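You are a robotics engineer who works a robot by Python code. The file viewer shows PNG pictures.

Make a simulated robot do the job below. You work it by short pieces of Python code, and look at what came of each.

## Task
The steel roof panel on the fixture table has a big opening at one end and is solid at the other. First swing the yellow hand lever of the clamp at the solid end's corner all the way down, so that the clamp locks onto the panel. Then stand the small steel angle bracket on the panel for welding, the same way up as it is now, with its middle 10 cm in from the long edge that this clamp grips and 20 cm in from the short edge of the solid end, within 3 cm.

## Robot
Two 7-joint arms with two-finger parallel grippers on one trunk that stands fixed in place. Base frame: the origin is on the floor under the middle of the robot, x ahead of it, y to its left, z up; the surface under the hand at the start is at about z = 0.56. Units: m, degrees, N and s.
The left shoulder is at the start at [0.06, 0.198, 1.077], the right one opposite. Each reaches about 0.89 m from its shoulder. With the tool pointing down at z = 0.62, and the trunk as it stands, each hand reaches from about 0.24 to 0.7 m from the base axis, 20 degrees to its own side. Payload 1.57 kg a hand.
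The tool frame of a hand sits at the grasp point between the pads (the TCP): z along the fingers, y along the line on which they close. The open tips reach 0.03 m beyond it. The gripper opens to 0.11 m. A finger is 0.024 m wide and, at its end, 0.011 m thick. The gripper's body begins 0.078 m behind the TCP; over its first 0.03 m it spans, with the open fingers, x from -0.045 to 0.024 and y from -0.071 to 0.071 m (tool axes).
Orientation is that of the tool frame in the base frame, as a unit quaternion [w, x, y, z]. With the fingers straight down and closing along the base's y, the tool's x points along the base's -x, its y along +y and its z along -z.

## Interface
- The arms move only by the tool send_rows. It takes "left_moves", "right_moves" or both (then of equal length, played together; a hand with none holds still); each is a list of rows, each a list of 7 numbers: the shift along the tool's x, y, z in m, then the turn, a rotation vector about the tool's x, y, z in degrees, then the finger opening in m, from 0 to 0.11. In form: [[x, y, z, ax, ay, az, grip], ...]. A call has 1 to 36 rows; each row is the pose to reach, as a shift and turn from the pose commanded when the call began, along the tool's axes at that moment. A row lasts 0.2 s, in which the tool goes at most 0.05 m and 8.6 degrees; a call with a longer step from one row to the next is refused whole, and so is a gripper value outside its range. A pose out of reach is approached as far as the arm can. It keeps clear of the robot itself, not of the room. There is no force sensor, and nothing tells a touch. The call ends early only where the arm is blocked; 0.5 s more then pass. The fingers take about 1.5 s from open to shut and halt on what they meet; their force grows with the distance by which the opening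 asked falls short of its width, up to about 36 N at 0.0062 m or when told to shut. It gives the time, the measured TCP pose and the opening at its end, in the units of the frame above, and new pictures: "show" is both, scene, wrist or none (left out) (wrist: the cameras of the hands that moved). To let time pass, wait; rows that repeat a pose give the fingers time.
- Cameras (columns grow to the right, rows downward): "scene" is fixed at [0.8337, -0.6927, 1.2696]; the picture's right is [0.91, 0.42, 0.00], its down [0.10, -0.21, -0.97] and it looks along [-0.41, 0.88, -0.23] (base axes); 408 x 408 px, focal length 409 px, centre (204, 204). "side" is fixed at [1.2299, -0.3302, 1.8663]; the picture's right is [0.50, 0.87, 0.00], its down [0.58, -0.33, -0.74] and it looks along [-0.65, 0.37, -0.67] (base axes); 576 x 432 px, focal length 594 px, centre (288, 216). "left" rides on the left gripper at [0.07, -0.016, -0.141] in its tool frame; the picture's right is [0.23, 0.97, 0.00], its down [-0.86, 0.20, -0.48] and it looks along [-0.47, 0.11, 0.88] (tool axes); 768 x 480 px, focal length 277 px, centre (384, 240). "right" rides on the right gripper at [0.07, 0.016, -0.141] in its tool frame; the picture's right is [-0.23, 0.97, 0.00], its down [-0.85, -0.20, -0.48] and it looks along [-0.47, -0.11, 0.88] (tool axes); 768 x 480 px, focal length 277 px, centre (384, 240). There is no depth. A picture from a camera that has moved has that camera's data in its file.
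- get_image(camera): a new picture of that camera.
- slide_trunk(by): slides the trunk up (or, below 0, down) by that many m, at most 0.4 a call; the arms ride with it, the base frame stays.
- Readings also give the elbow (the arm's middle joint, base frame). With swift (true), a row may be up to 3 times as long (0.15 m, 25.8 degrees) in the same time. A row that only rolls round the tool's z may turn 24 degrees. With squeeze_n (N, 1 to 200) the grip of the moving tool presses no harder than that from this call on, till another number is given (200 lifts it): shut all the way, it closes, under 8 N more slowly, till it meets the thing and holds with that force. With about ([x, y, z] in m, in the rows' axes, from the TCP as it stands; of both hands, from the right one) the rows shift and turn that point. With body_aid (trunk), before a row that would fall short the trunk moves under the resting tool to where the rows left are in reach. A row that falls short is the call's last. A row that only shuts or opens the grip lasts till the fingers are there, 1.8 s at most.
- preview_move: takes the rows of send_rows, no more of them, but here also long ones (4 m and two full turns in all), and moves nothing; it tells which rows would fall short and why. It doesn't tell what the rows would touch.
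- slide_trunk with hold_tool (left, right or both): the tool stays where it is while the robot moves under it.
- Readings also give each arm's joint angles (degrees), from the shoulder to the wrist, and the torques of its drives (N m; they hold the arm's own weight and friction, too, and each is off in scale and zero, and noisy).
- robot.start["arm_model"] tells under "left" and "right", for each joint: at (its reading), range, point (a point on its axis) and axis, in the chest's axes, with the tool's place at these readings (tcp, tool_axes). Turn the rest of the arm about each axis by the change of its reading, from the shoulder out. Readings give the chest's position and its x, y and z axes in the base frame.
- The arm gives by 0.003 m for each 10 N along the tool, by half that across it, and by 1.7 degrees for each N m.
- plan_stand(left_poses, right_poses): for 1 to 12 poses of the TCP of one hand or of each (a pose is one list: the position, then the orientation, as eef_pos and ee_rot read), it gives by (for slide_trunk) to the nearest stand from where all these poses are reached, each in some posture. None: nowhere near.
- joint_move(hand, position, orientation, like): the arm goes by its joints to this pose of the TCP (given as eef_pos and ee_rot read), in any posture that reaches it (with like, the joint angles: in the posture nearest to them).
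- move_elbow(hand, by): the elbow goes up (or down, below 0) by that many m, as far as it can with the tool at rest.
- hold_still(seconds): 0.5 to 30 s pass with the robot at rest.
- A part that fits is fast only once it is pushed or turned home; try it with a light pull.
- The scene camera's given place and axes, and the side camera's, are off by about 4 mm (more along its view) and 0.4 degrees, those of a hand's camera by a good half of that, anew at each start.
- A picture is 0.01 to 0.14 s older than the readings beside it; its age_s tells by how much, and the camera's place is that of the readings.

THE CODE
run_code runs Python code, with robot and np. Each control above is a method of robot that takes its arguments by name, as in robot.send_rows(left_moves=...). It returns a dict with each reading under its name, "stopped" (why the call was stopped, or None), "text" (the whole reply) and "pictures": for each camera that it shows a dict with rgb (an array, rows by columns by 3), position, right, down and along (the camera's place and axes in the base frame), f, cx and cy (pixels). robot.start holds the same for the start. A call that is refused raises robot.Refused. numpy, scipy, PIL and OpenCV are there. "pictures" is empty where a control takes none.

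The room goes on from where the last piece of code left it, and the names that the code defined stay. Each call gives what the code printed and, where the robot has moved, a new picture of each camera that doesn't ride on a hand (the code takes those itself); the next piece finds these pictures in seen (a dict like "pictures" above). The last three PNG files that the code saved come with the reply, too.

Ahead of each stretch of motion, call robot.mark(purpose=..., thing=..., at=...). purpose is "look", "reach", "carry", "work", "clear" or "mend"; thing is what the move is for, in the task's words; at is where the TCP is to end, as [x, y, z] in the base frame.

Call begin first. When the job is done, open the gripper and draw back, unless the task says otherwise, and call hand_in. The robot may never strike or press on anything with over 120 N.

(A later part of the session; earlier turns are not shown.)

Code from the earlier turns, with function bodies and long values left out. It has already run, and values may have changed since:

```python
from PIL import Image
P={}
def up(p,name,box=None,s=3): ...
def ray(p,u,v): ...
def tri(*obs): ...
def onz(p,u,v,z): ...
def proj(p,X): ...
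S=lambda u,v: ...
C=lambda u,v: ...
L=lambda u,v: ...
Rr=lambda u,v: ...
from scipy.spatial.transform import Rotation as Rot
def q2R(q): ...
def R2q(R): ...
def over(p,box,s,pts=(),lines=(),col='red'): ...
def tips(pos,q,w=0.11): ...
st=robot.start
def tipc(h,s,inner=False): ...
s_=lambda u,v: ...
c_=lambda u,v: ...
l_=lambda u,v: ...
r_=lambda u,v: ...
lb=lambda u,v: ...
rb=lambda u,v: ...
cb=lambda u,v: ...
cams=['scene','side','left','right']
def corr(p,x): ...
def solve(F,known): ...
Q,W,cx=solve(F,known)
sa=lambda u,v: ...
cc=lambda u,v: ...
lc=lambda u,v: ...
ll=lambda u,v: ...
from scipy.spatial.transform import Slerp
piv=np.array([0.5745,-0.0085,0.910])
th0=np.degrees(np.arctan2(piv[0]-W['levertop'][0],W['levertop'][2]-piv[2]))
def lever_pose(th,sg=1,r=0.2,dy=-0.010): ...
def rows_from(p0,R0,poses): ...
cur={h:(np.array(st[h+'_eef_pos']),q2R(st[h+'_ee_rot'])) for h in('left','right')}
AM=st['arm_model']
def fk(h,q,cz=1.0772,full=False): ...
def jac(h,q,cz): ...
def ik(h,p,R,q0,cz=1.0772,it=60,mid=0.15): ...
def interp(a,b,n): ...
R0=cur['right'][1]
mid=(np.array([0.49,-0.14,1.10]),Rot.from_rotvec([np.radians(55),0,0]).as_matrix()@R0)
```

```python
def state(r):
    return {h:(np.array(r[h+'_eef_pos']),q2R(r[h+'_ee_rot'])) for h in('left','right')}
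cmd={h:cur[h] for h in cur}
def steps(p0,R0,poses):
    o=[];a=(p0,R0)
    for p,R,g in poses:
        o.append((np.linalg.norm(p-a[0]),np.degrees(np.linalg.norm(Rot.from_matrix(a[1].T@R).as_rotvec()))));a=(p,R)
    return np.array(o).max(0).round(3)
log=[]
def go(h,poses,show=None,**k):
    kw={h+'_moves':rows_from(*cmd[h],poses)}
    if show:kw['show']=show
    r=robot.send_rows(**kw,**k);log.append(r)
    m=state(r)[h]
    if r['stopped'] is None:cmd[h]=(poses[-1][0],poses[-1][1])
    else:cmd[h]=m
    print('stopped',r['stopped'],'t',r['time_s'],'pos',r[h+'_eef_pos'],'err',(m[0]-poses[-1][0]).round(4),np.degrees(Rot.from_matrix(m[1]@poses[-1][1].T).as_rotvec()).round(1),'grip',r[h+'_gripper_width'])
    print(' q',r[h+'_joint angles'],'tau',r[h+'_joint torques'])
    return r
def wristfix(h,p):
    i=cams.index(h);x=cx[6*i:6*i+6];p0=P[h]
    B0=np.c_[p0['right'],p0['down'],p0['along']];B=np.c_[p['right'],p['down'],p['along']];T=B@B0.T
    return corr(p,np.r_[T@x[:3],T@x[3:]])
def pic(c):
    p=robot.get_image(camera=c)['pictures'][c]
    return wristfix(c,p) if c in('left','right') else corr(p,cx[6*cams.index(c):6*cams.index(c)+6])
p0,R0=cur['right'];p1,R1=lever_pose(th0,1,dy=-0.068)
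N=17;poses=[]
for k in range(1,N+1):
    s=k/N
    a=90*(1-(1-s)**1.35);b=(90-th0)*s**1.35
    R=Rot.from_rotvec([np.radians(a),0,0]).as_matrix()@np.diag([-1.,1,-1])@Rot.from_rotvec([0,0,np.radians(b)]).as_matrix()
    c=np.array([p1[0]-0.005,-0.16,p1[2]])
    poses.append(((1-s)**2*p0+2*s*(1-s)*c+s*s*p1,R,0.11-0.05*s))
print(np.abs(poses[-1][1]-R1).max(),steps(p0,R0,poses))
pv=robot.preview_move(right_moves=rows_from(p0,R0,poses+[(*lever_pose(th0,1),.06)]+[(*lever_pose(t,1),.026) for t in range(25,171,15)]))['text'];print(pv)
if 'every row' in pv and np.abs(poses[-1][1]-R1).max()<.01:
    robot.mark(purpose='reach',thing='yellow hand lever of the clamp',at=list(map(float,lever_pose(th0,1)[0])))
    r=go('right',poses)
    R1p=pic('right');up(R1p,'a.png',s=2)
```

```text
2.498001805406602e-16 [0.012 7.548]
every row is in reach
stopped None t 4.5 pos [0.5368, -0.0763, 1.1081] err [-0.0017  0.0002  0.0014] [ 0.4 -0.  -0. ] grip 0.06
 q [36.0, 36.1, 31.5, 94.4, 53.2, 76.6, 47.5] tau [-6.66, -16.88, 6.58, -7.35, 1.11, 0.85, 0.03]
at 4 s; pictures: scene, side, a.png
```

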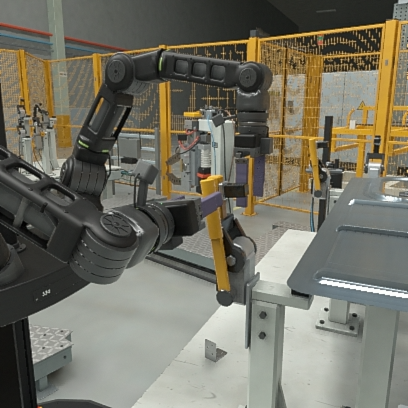

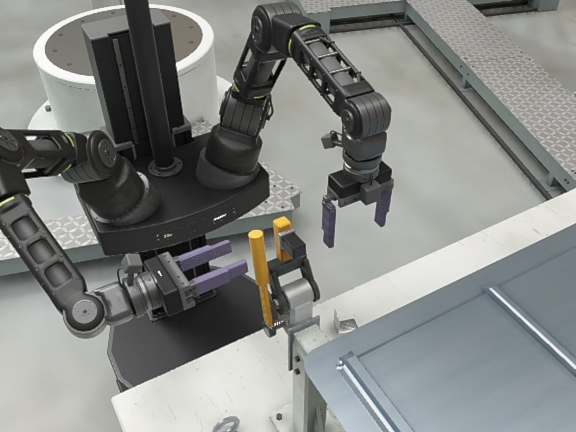

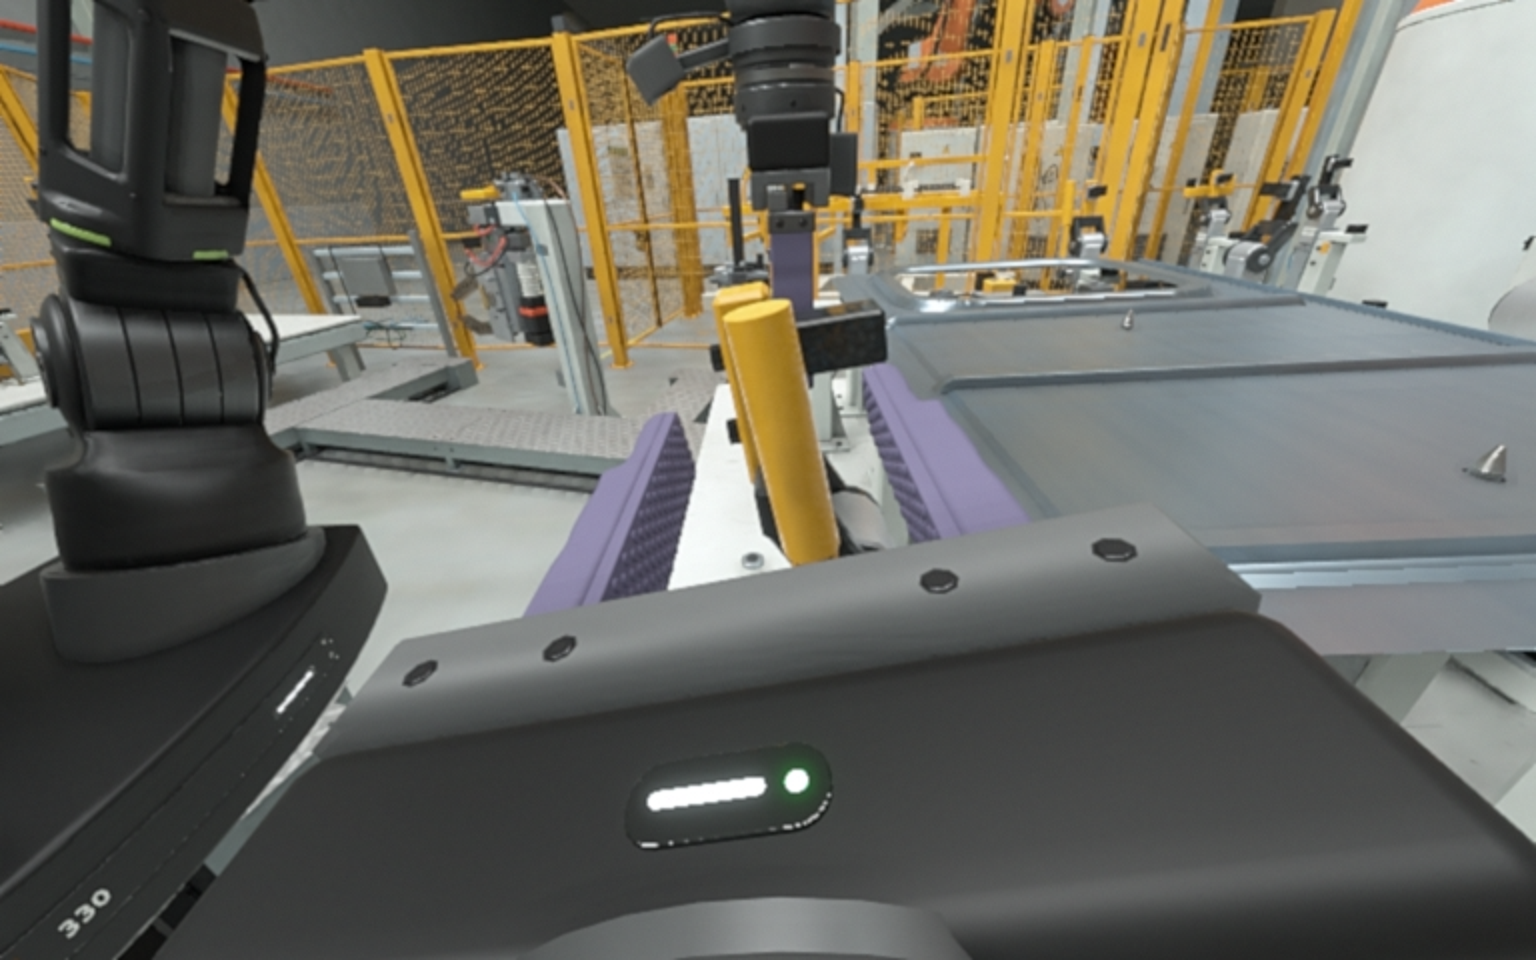

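```python
def circ(c,a,r,n=24):
    a=np.array(a,float);u=np.cross(a,[0.1,1,0.03] if abs(a[1])<.9 else [1,0,0]);u/=np.linalg.norm(u);v=np.cross(a,u)
    return [c+r*(u*np.cos(t)+v*np.sin(t)) for t in np.linspace(0,2*np.pi,n)]
def lever_lines(th):
    t=np.radians(th);e=np.array([-np.sin(t),0,np.cos(t)])
    return [circ(piv+e*k,e,.013) for k in(.229,.2,.119)]+[circ(piv+[0,-.008,0],[0,1,0],.016),[piv,piv+e*.229]]
m=state(r)['right']
ls=lever_lines(th0)+tips(r['right_eef_pos'],r['right_ee_rot'],.06)
over(R1p,(310,120,490,300),7,lines=ls).save('a.png')
sd=pic('side');sc=pic('scene')
a=over(sd,(200,215,320,345),7,lines=ls);b=over(sc,(170,165,270,315),6,lines=ls)
im=Image.new('RGB',(1440,910));im.paste(a,(0,0));im.paste(b,(840,0));im.save('b.png')
print(tri((R1p,757/2,312/2),(Q['side'],230+180/7,200+238/7),(Q['scene'],180+195/7,160+146/7)))
```

```text
(array([ 0.5314, -0.0071,  1.1343]), [0.0014, 0.0007, 0.0017])
at 4 s; pictures: a.png, b.png
```

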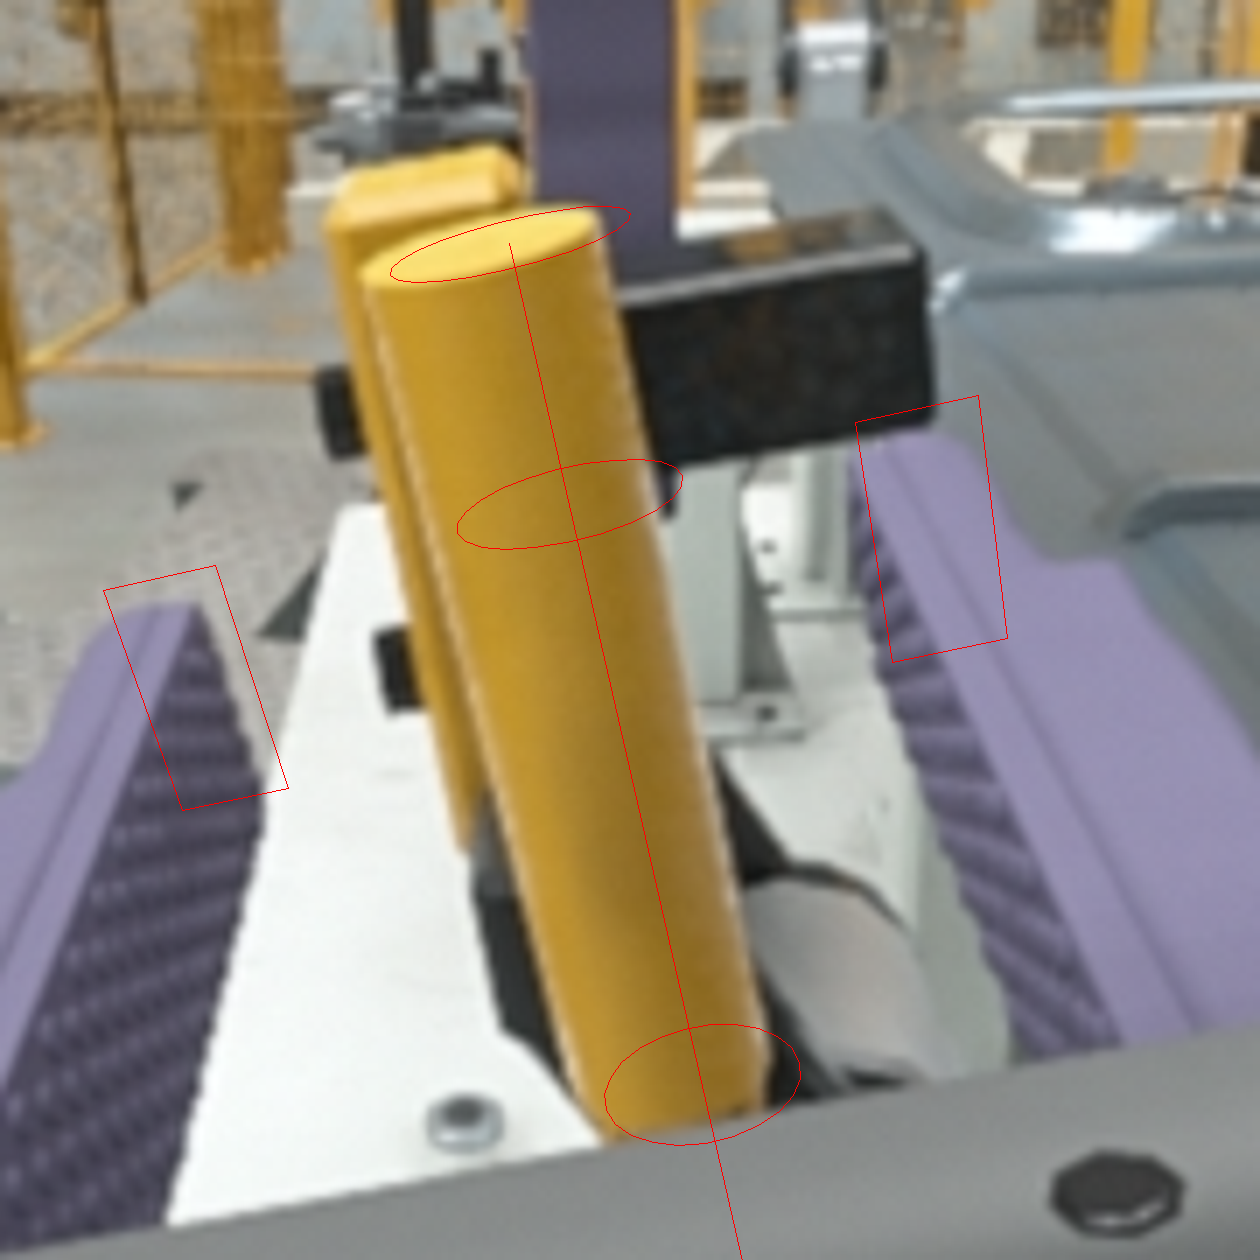

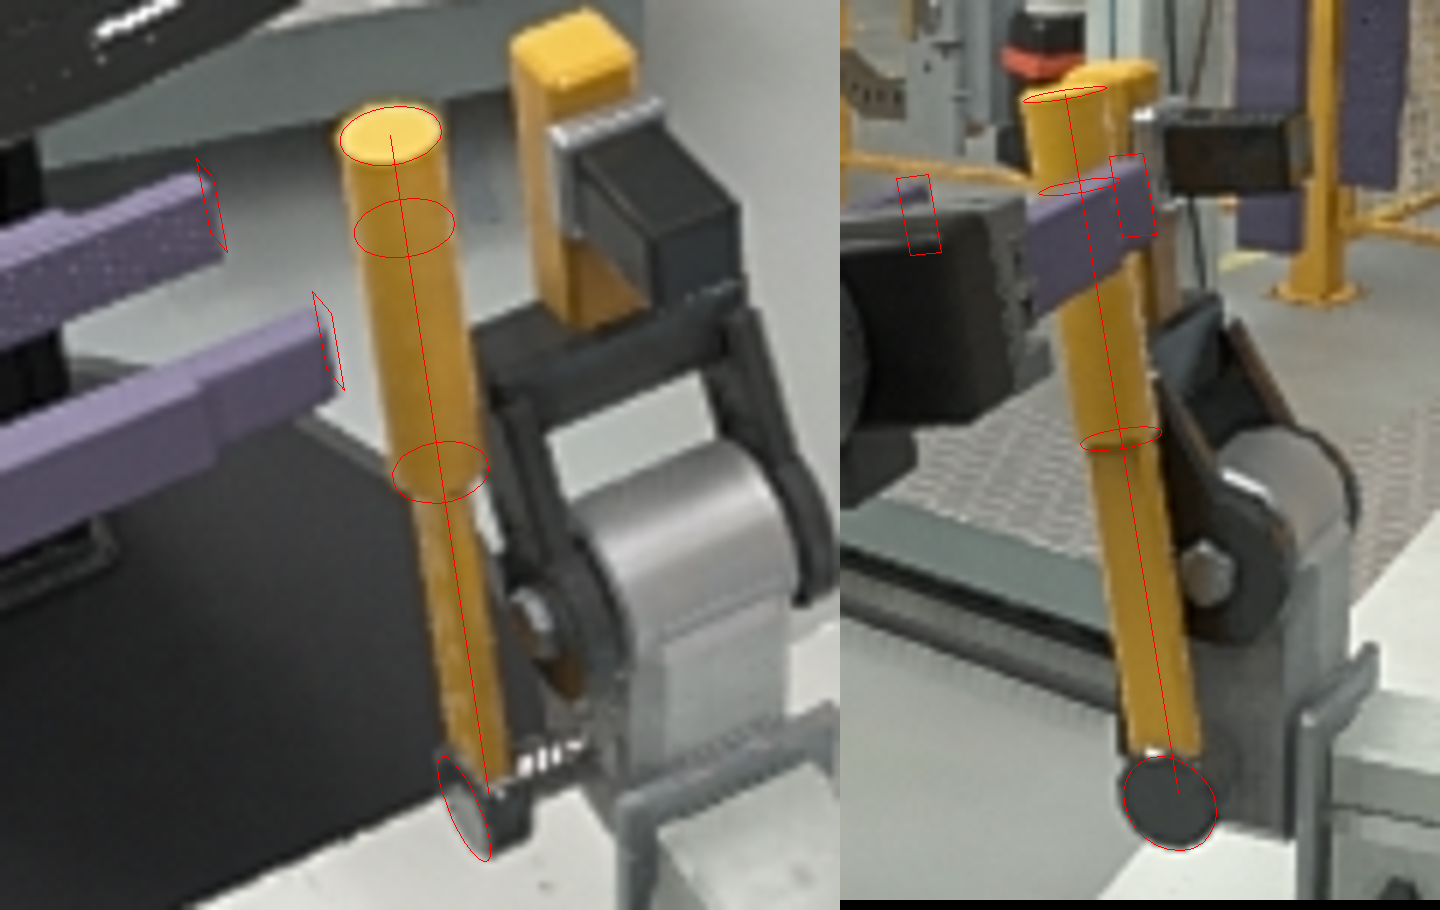

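```python
piv=np.array([0.5737,-0.008,0.910]);th0=10.5
DY=-0.008
robot.mark(purpose='reach',thing='yellow hand lever of the clamp',at=list(map(float,lever_pose(th0,1,dy=DY)[0])))
poses=[(*lever_pose(th0,1,dy=d),g) for d,g in[(-.05,.058),(-.03,.054),(-.015,.05),(DY,.045),(DY,.0235)]]
r=go('right',poses)
if r['stopped'] is None and r['right_gripper_width']>0.0225:
    robot.mark(purpose='work',thing='yellow hand lever of the clamp',at=list(map(float,lever_pose(65,1,dy=DY)[0])))
    r=go('right',[(*lever_pose(t,1,dy=DY),.0235) for t in[13,17,22,28,34,40,46,52,57,62,65]])
def look(th=None):
    global sd,sc,rp
    sd=pic('side');sc=pic('scene');rp=pic('right')
    ls=lever_lines(th) if th else []
    a=over(sd,(170,200,370,400),4,lines=ls);b=over(sc,(90,170,340,400),3.5,lines=ls)
    im=Image.new('RGB',(1675,805));im.paste(a,(0,0));im.paste(b,(800,0));im.save('a.png')
    over(rp,(200,60,600,330),3,lines=ls).save('b.png')
look(65)
```

```text
stopped None t 6.6 pos [0.5353, -0.0151, 1.1087] err [-0.002   0.0009  0.002 ] [0.2 0.2 0.1] grip 0.0259
 q [34.4, 38.5, 38.0, 97.8, 53.3, 66.7, 47.6] tau [-6.45, -16.79, 7.51, -6.06, 0.96, 1.57, -0.02]
stopped None t 9.3 pos [0.3883, -0.0149, 0.995] err [-0.0041  0.0011  0.0005] [ 0.3 -0.4 -0.1] grip 0.0259
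 q [55.6, 41.3, 44.1, 129.2, 50.5, 55.2, -32.6] tau [-4.44, -11.63, 5.72, -1.45, -0.1, 1.27, -0.01]
at 9 s; pictures: scene, side, a.png, b.png
```

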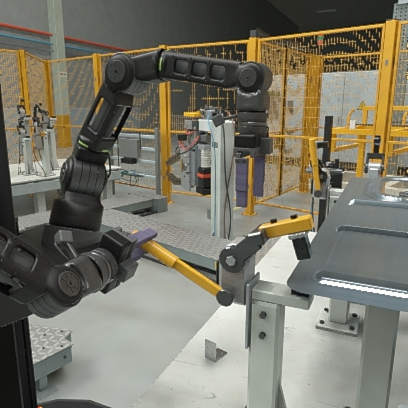

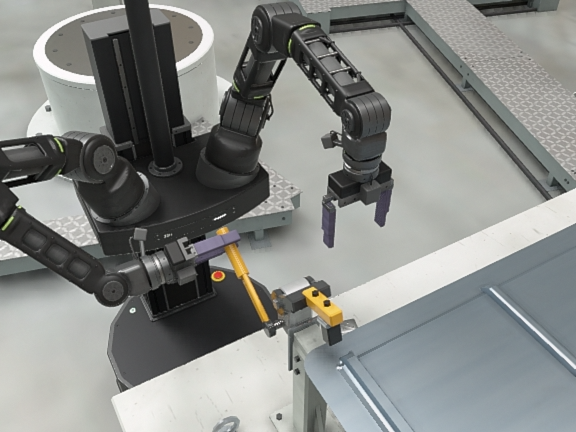

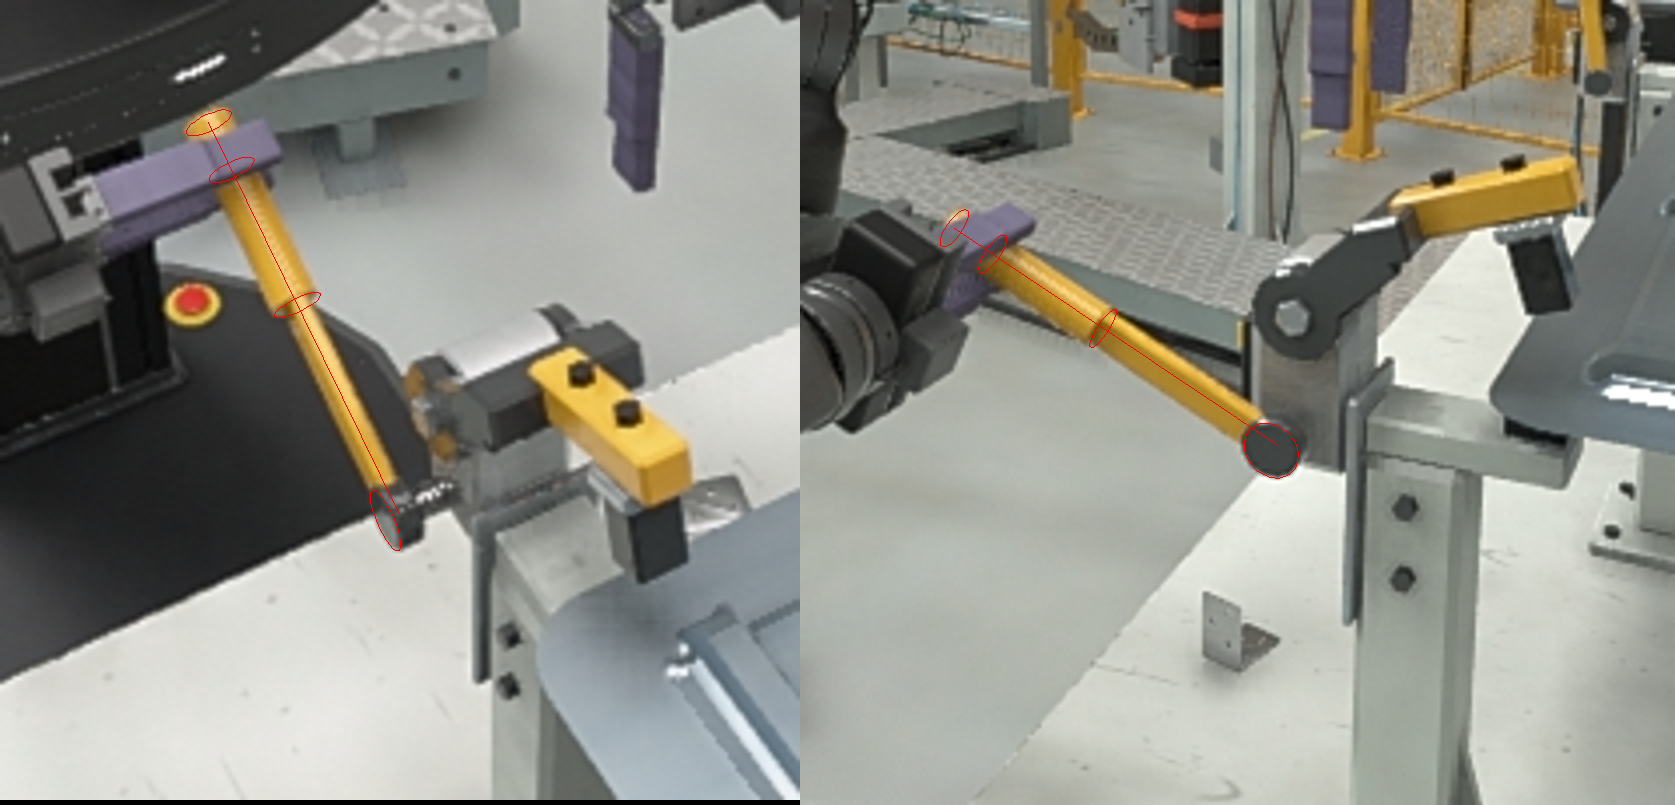

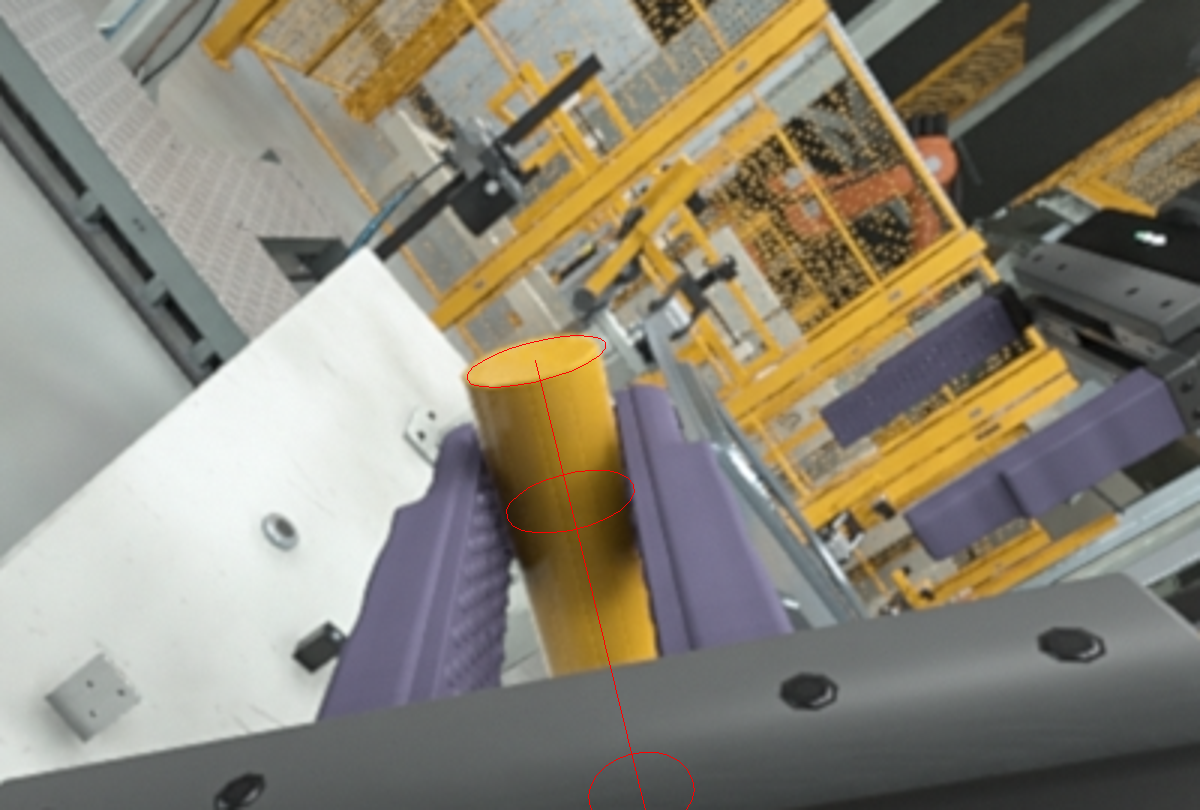

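```python
def lev(r):
    p=np.array(r['right_eef_pos'])-piv
    return round(np.degrees(np.arctan2(-p[0],p[2])),2),round(np.hypot(p[0],p[2]),4)
def plane_y(p,u,v,y):
    o,d=ray(p,u,v);return o+d*(y-o[1])/d[1]
print(lev(r))
sc65=sc
robot.mark(purpose='work',thing='yellow hand lever of the clamp',at=list(map(float,lever_pose(80,1,dy=DY)[0])))
r=go('right',[(*lever_pose(t,1,dy=DY),.0235) for t in[68,72,76,80]]);print(lev(r))
sc80=pic('scene')
im=Image.new('RGB',(1600,800));im.paste(over(sc65,(220,200,320,300),8),(0,0));im.paste(over(sc80,(220,200,320,300),8),(800,0));im.save('a.png')
```

```text
(np.float64(65.37), np.float64(0.204))
stopped None t 10.5 pos [0.3732, -0.016, 0.9439] err [-0.0035  0.     -0.0008] [ 0.4 -0.3 -0. ] grip 0.0259
 q [57.9, 50.2, 41.0, 128.8, 44.1, 51.1, -51.4] tau [-3.37, -12.31, 5.16, -0.98, 0.03, 0.97, 0.03]
(np.float64(80.4), np.float64(0.2033))
at 10 s; pictures: scene, side, a.png
```

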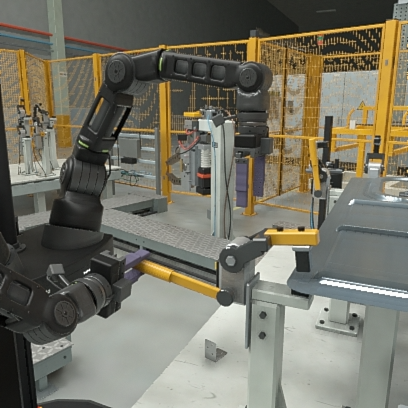

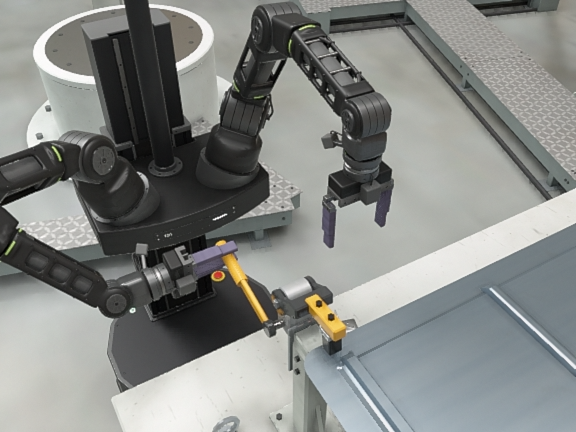

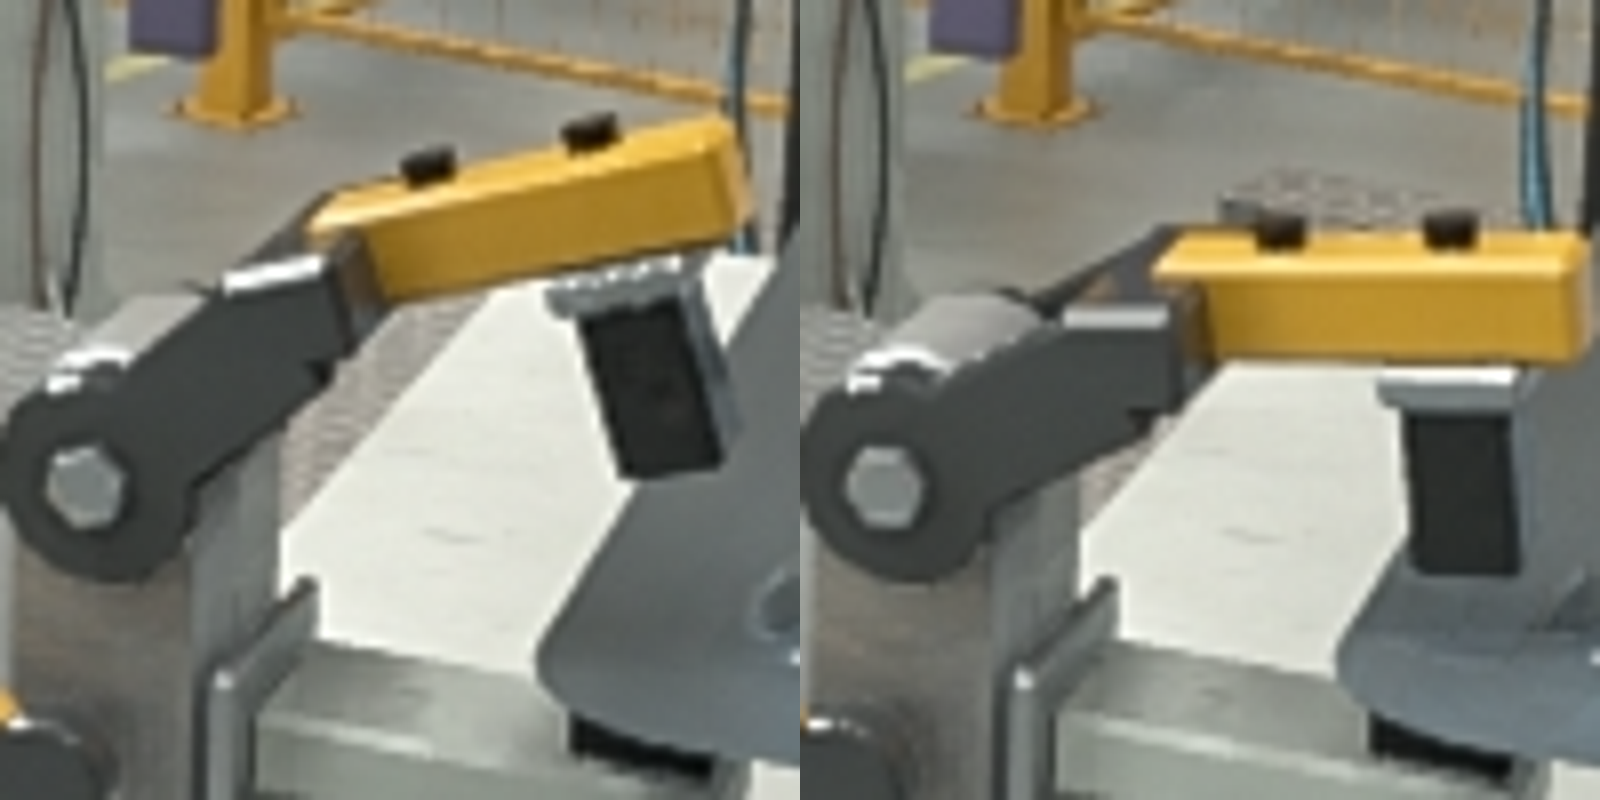

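```python
def armang(p,a,b,off=0):
    A=plane_y(p,220+(a[0]-off)/8,200+a[1]/8,.037);B=plane_y(p,220+(b[0]-off)/8,200+b[1]/8,.037)
    return np.degrees(np.arctan2(B[2]-A[2],B[0]-A[0])).round(1),A.round(4),B.round(4)
print(armang(sc65,(388,303),(735,238)))
print(armang(sc80,(1215,361),(1568,363),800))
print('pad',plane_y(sc80,220+(1415-800)/8,200+574/8,.037),plane_y(sc80,220+(1520-800)/8,200+576/8,.037))
print('pad65',plane_y(sc65,220+622/8,200+478/8,.037),plane_y(sc65,220+722/8,200+468/8,.037))
```

```text
(np.float64(18.5), array([0.6402, 0.037 , 1.026 ]), array([0.7196, 0.037 , 1.0526]))
(np.float64(8.1), array([0.6474, 0.037 , 1.0126]), array([0.7288, 0.037 , 1.0242]))
pad [0.69734188 0.037      0.96734486] [0.72139334 0.037      0.97115681]
pad65 [0.69762377 0.037      0.9913398 ] [0.72019117 0.037      0.99750926]
at 10 s; pictures: none, as the robot has not moved
```

```python
robot.mark(purpose='work',thing='yellow hand lever of the clamp',at=list(map(float,lever_pose(106,1,dy=DY)[0])))
r=go('right',[(*lever_pose(t,1,r=.201,dy=DY),.0235) for t in[83,87,92,96,100,103,106]]);print(lev(r))
sc106=pic('scene')
im=Image.new('RGB',(1600,800));im.paste(over(sc80,(220,200,320,300),8),(0,0));im.paste(over(sc106,(220,200,320,300),8),(800,0));im.save('c.png')
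look(106)
```

```text
stopped None t 12.2 pos [0.3769, -0.0156, 0.8594] err [-0.0036  0.0004  0.0048] [0.6 0.6 0.2] grip 0.0261
 q [59.5, 66.9, 36.4, 118.8, 31.5, 48.7, -76.3] tau [-3.97, -12.23, 2.49, -0.46, -1.34, -1.4, -0.4]
(np.float64(104.42), np.float64(0.2032))
at 12 s; pictures: scene, side, c.png, a.png, b.png
```

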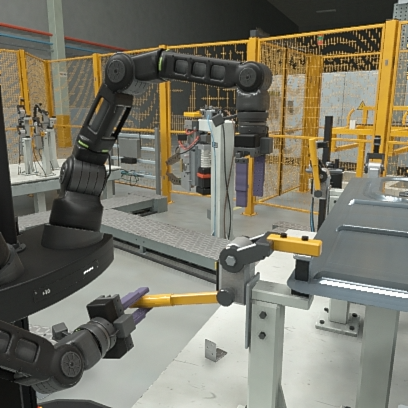

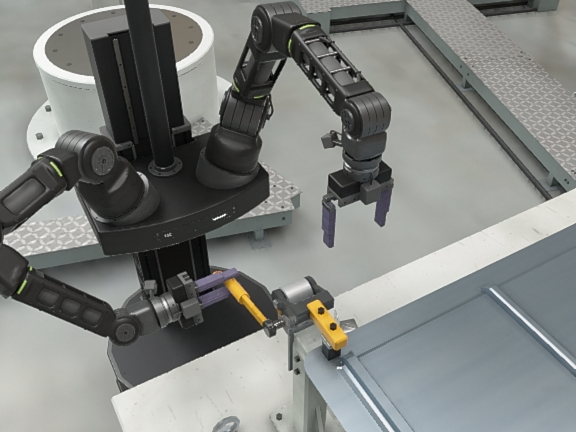

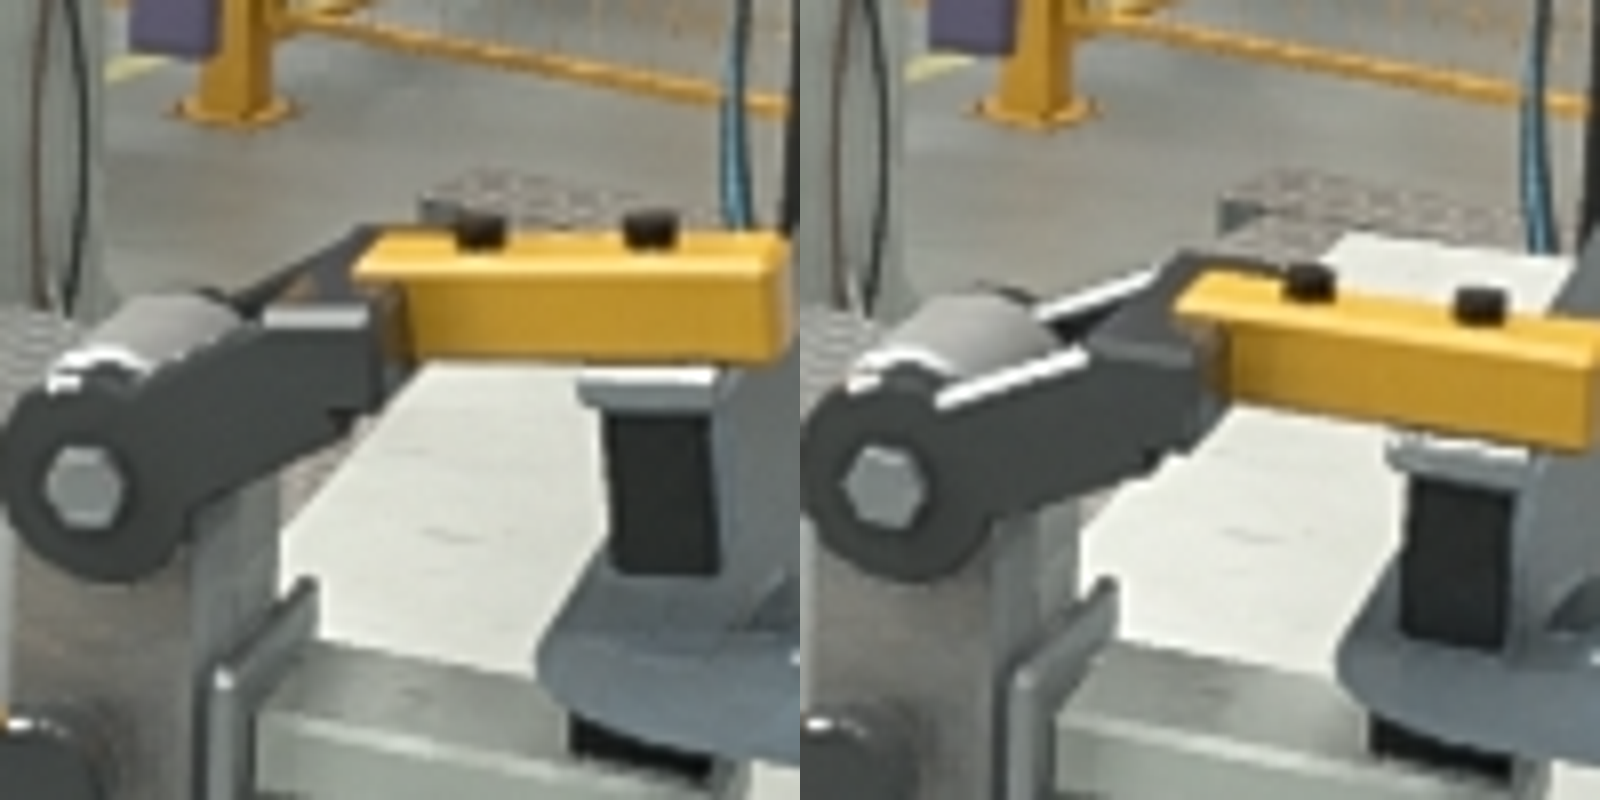

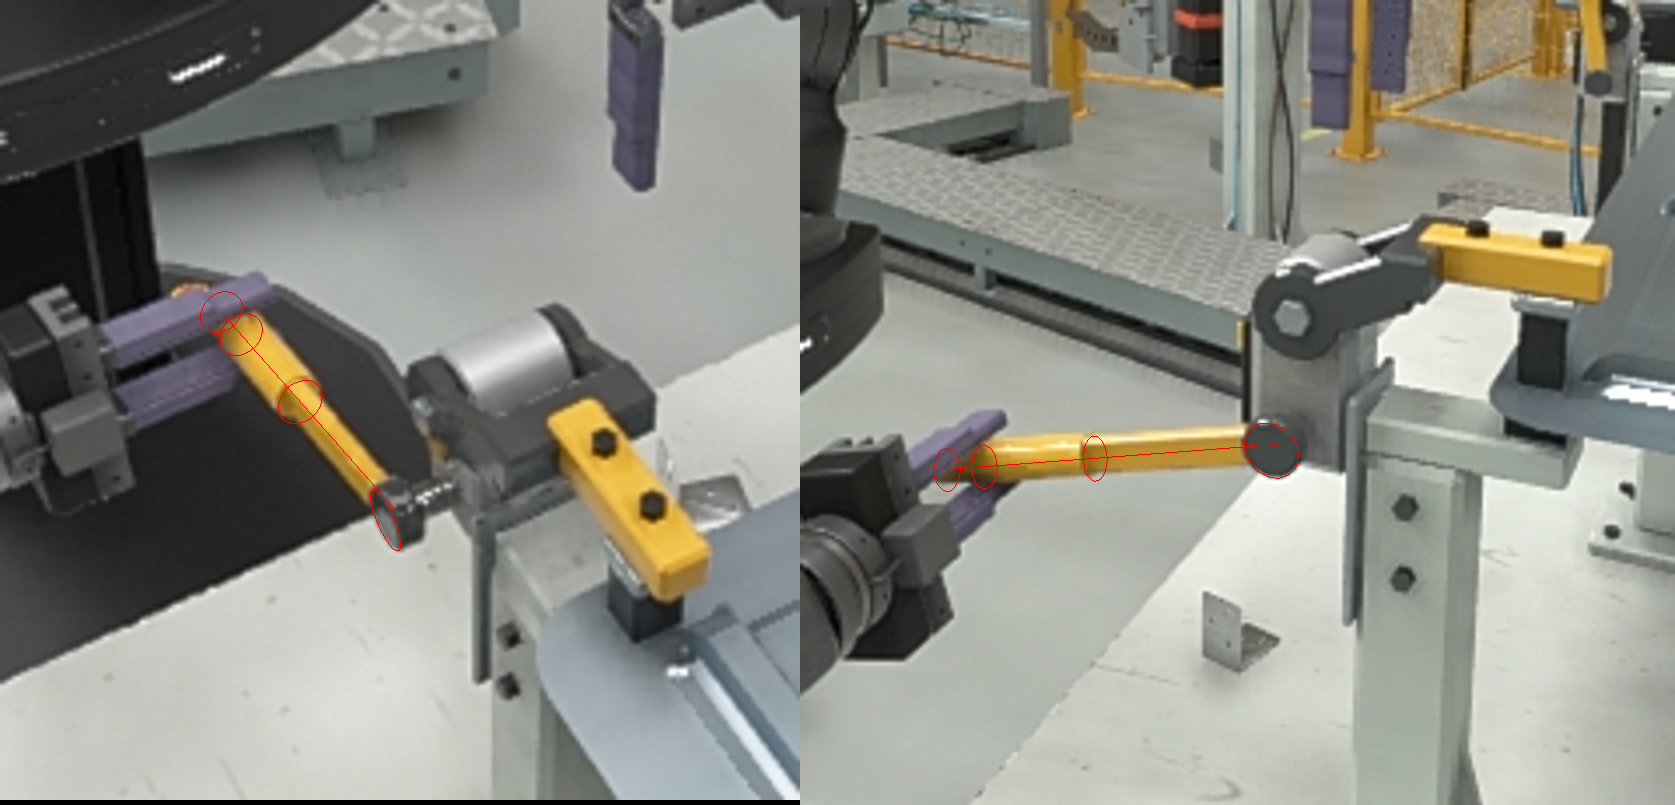

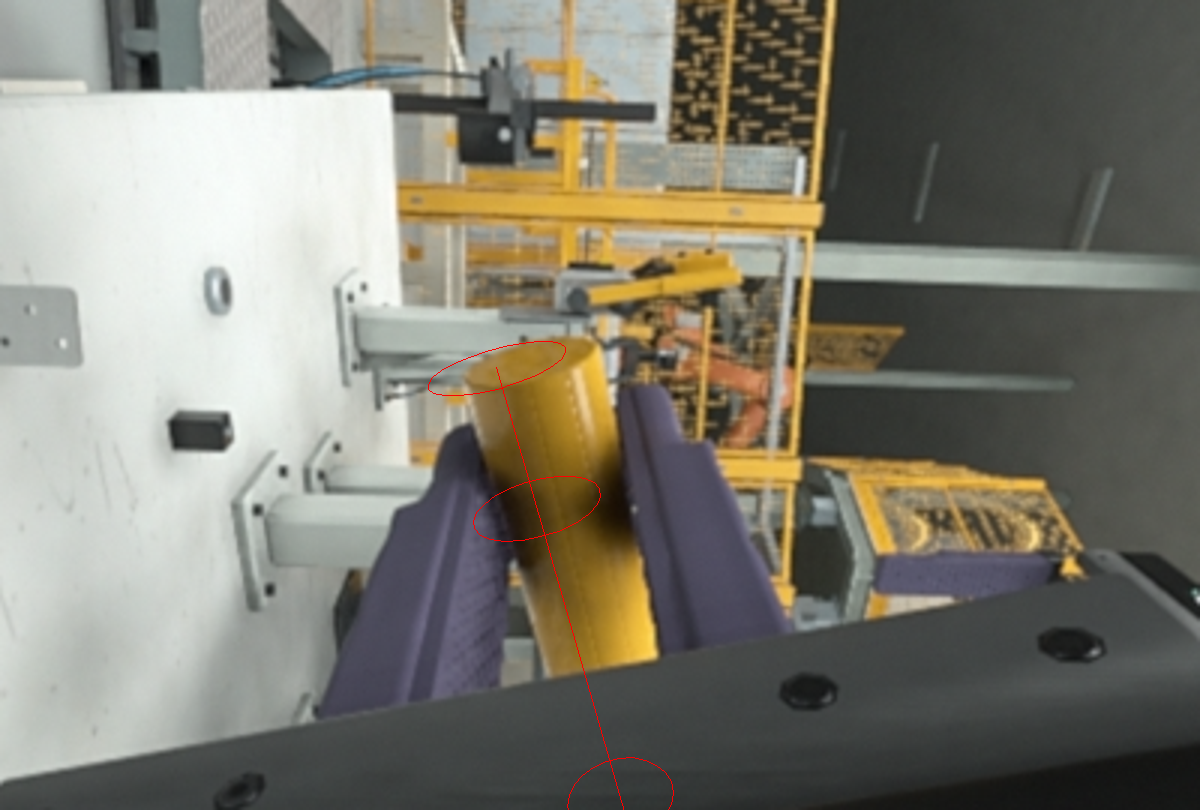

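```python
robot.mark(purpose='work',thing='yellow hand lever of the clamp',at=list(map(float,lever_pose(111,1,dy=DY)[0])))
r=go('right',[(*lever_pose(t,1,r=.201,dy=DY),.0235) for t in[107.5,109,110.5]]);print(lev(r))
```

```text
stopped None t 13.3 pos [0.3813, -0.0148, 0.842] err [-0.0041  0.0012  0.0024] [0.6 0.3 0.1] grip 0.0258
 q [59.5, 70.0, 35.9, 115.7, 29.1, 48.8, -80.4] tau [-5.31, -12.85, 4.61, 1.37, -0.65, 0.47, -0.16]
(np.float64(109.46), np.float64(0.2041))
at 13 s; pictures: scene, side
```

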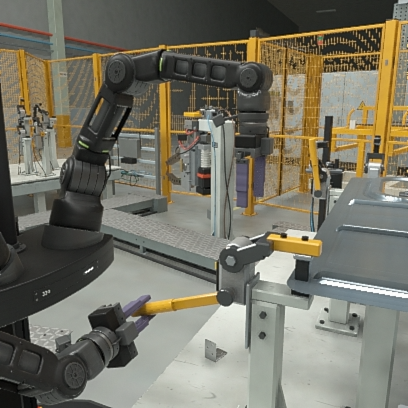

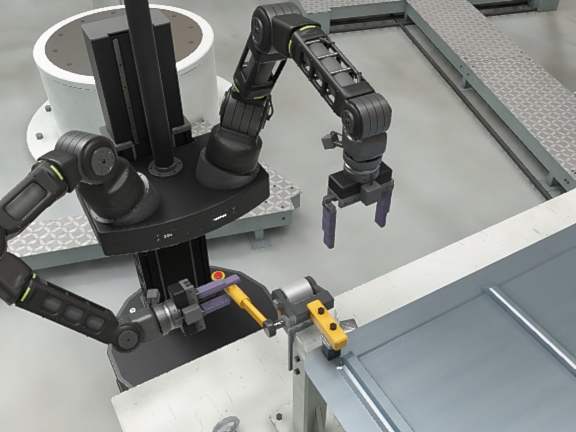

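```python
t=110.5
robot.mark(purpose='work',thing='yellow hand lever of the clamp',at=list(map(float,lever_pose(118,1,dy=DY)[0])))
for k in range(4):
    r=go('right',[(*lever_pose(t+d,1,r=.201,dy=DY),.0235) for d in[1.5,3,4]]);t+=4
    a=lev(r);print(t,a)
    if r['stopped'] or t-a[0]>1.3:break
look(a[0])
```

```text
stopped None t 14.5 pos [0.3832, -0.015, 0.8401] err [-0.0076  0.001   0.0135] [2.1 0.8 1. ] grip 0.0286
 q [59.3, 71.9, 36.1, 113.6, 27.7, 50.5, -82.6] tau [-3.08, -11.37, -4.97, -11.82, -2.65, -10.1, -0.37]
114.5 (np.float64(110.15), np.float64(0.2029))
at 15 s; pictures: scene, side, a.png, b.png
```

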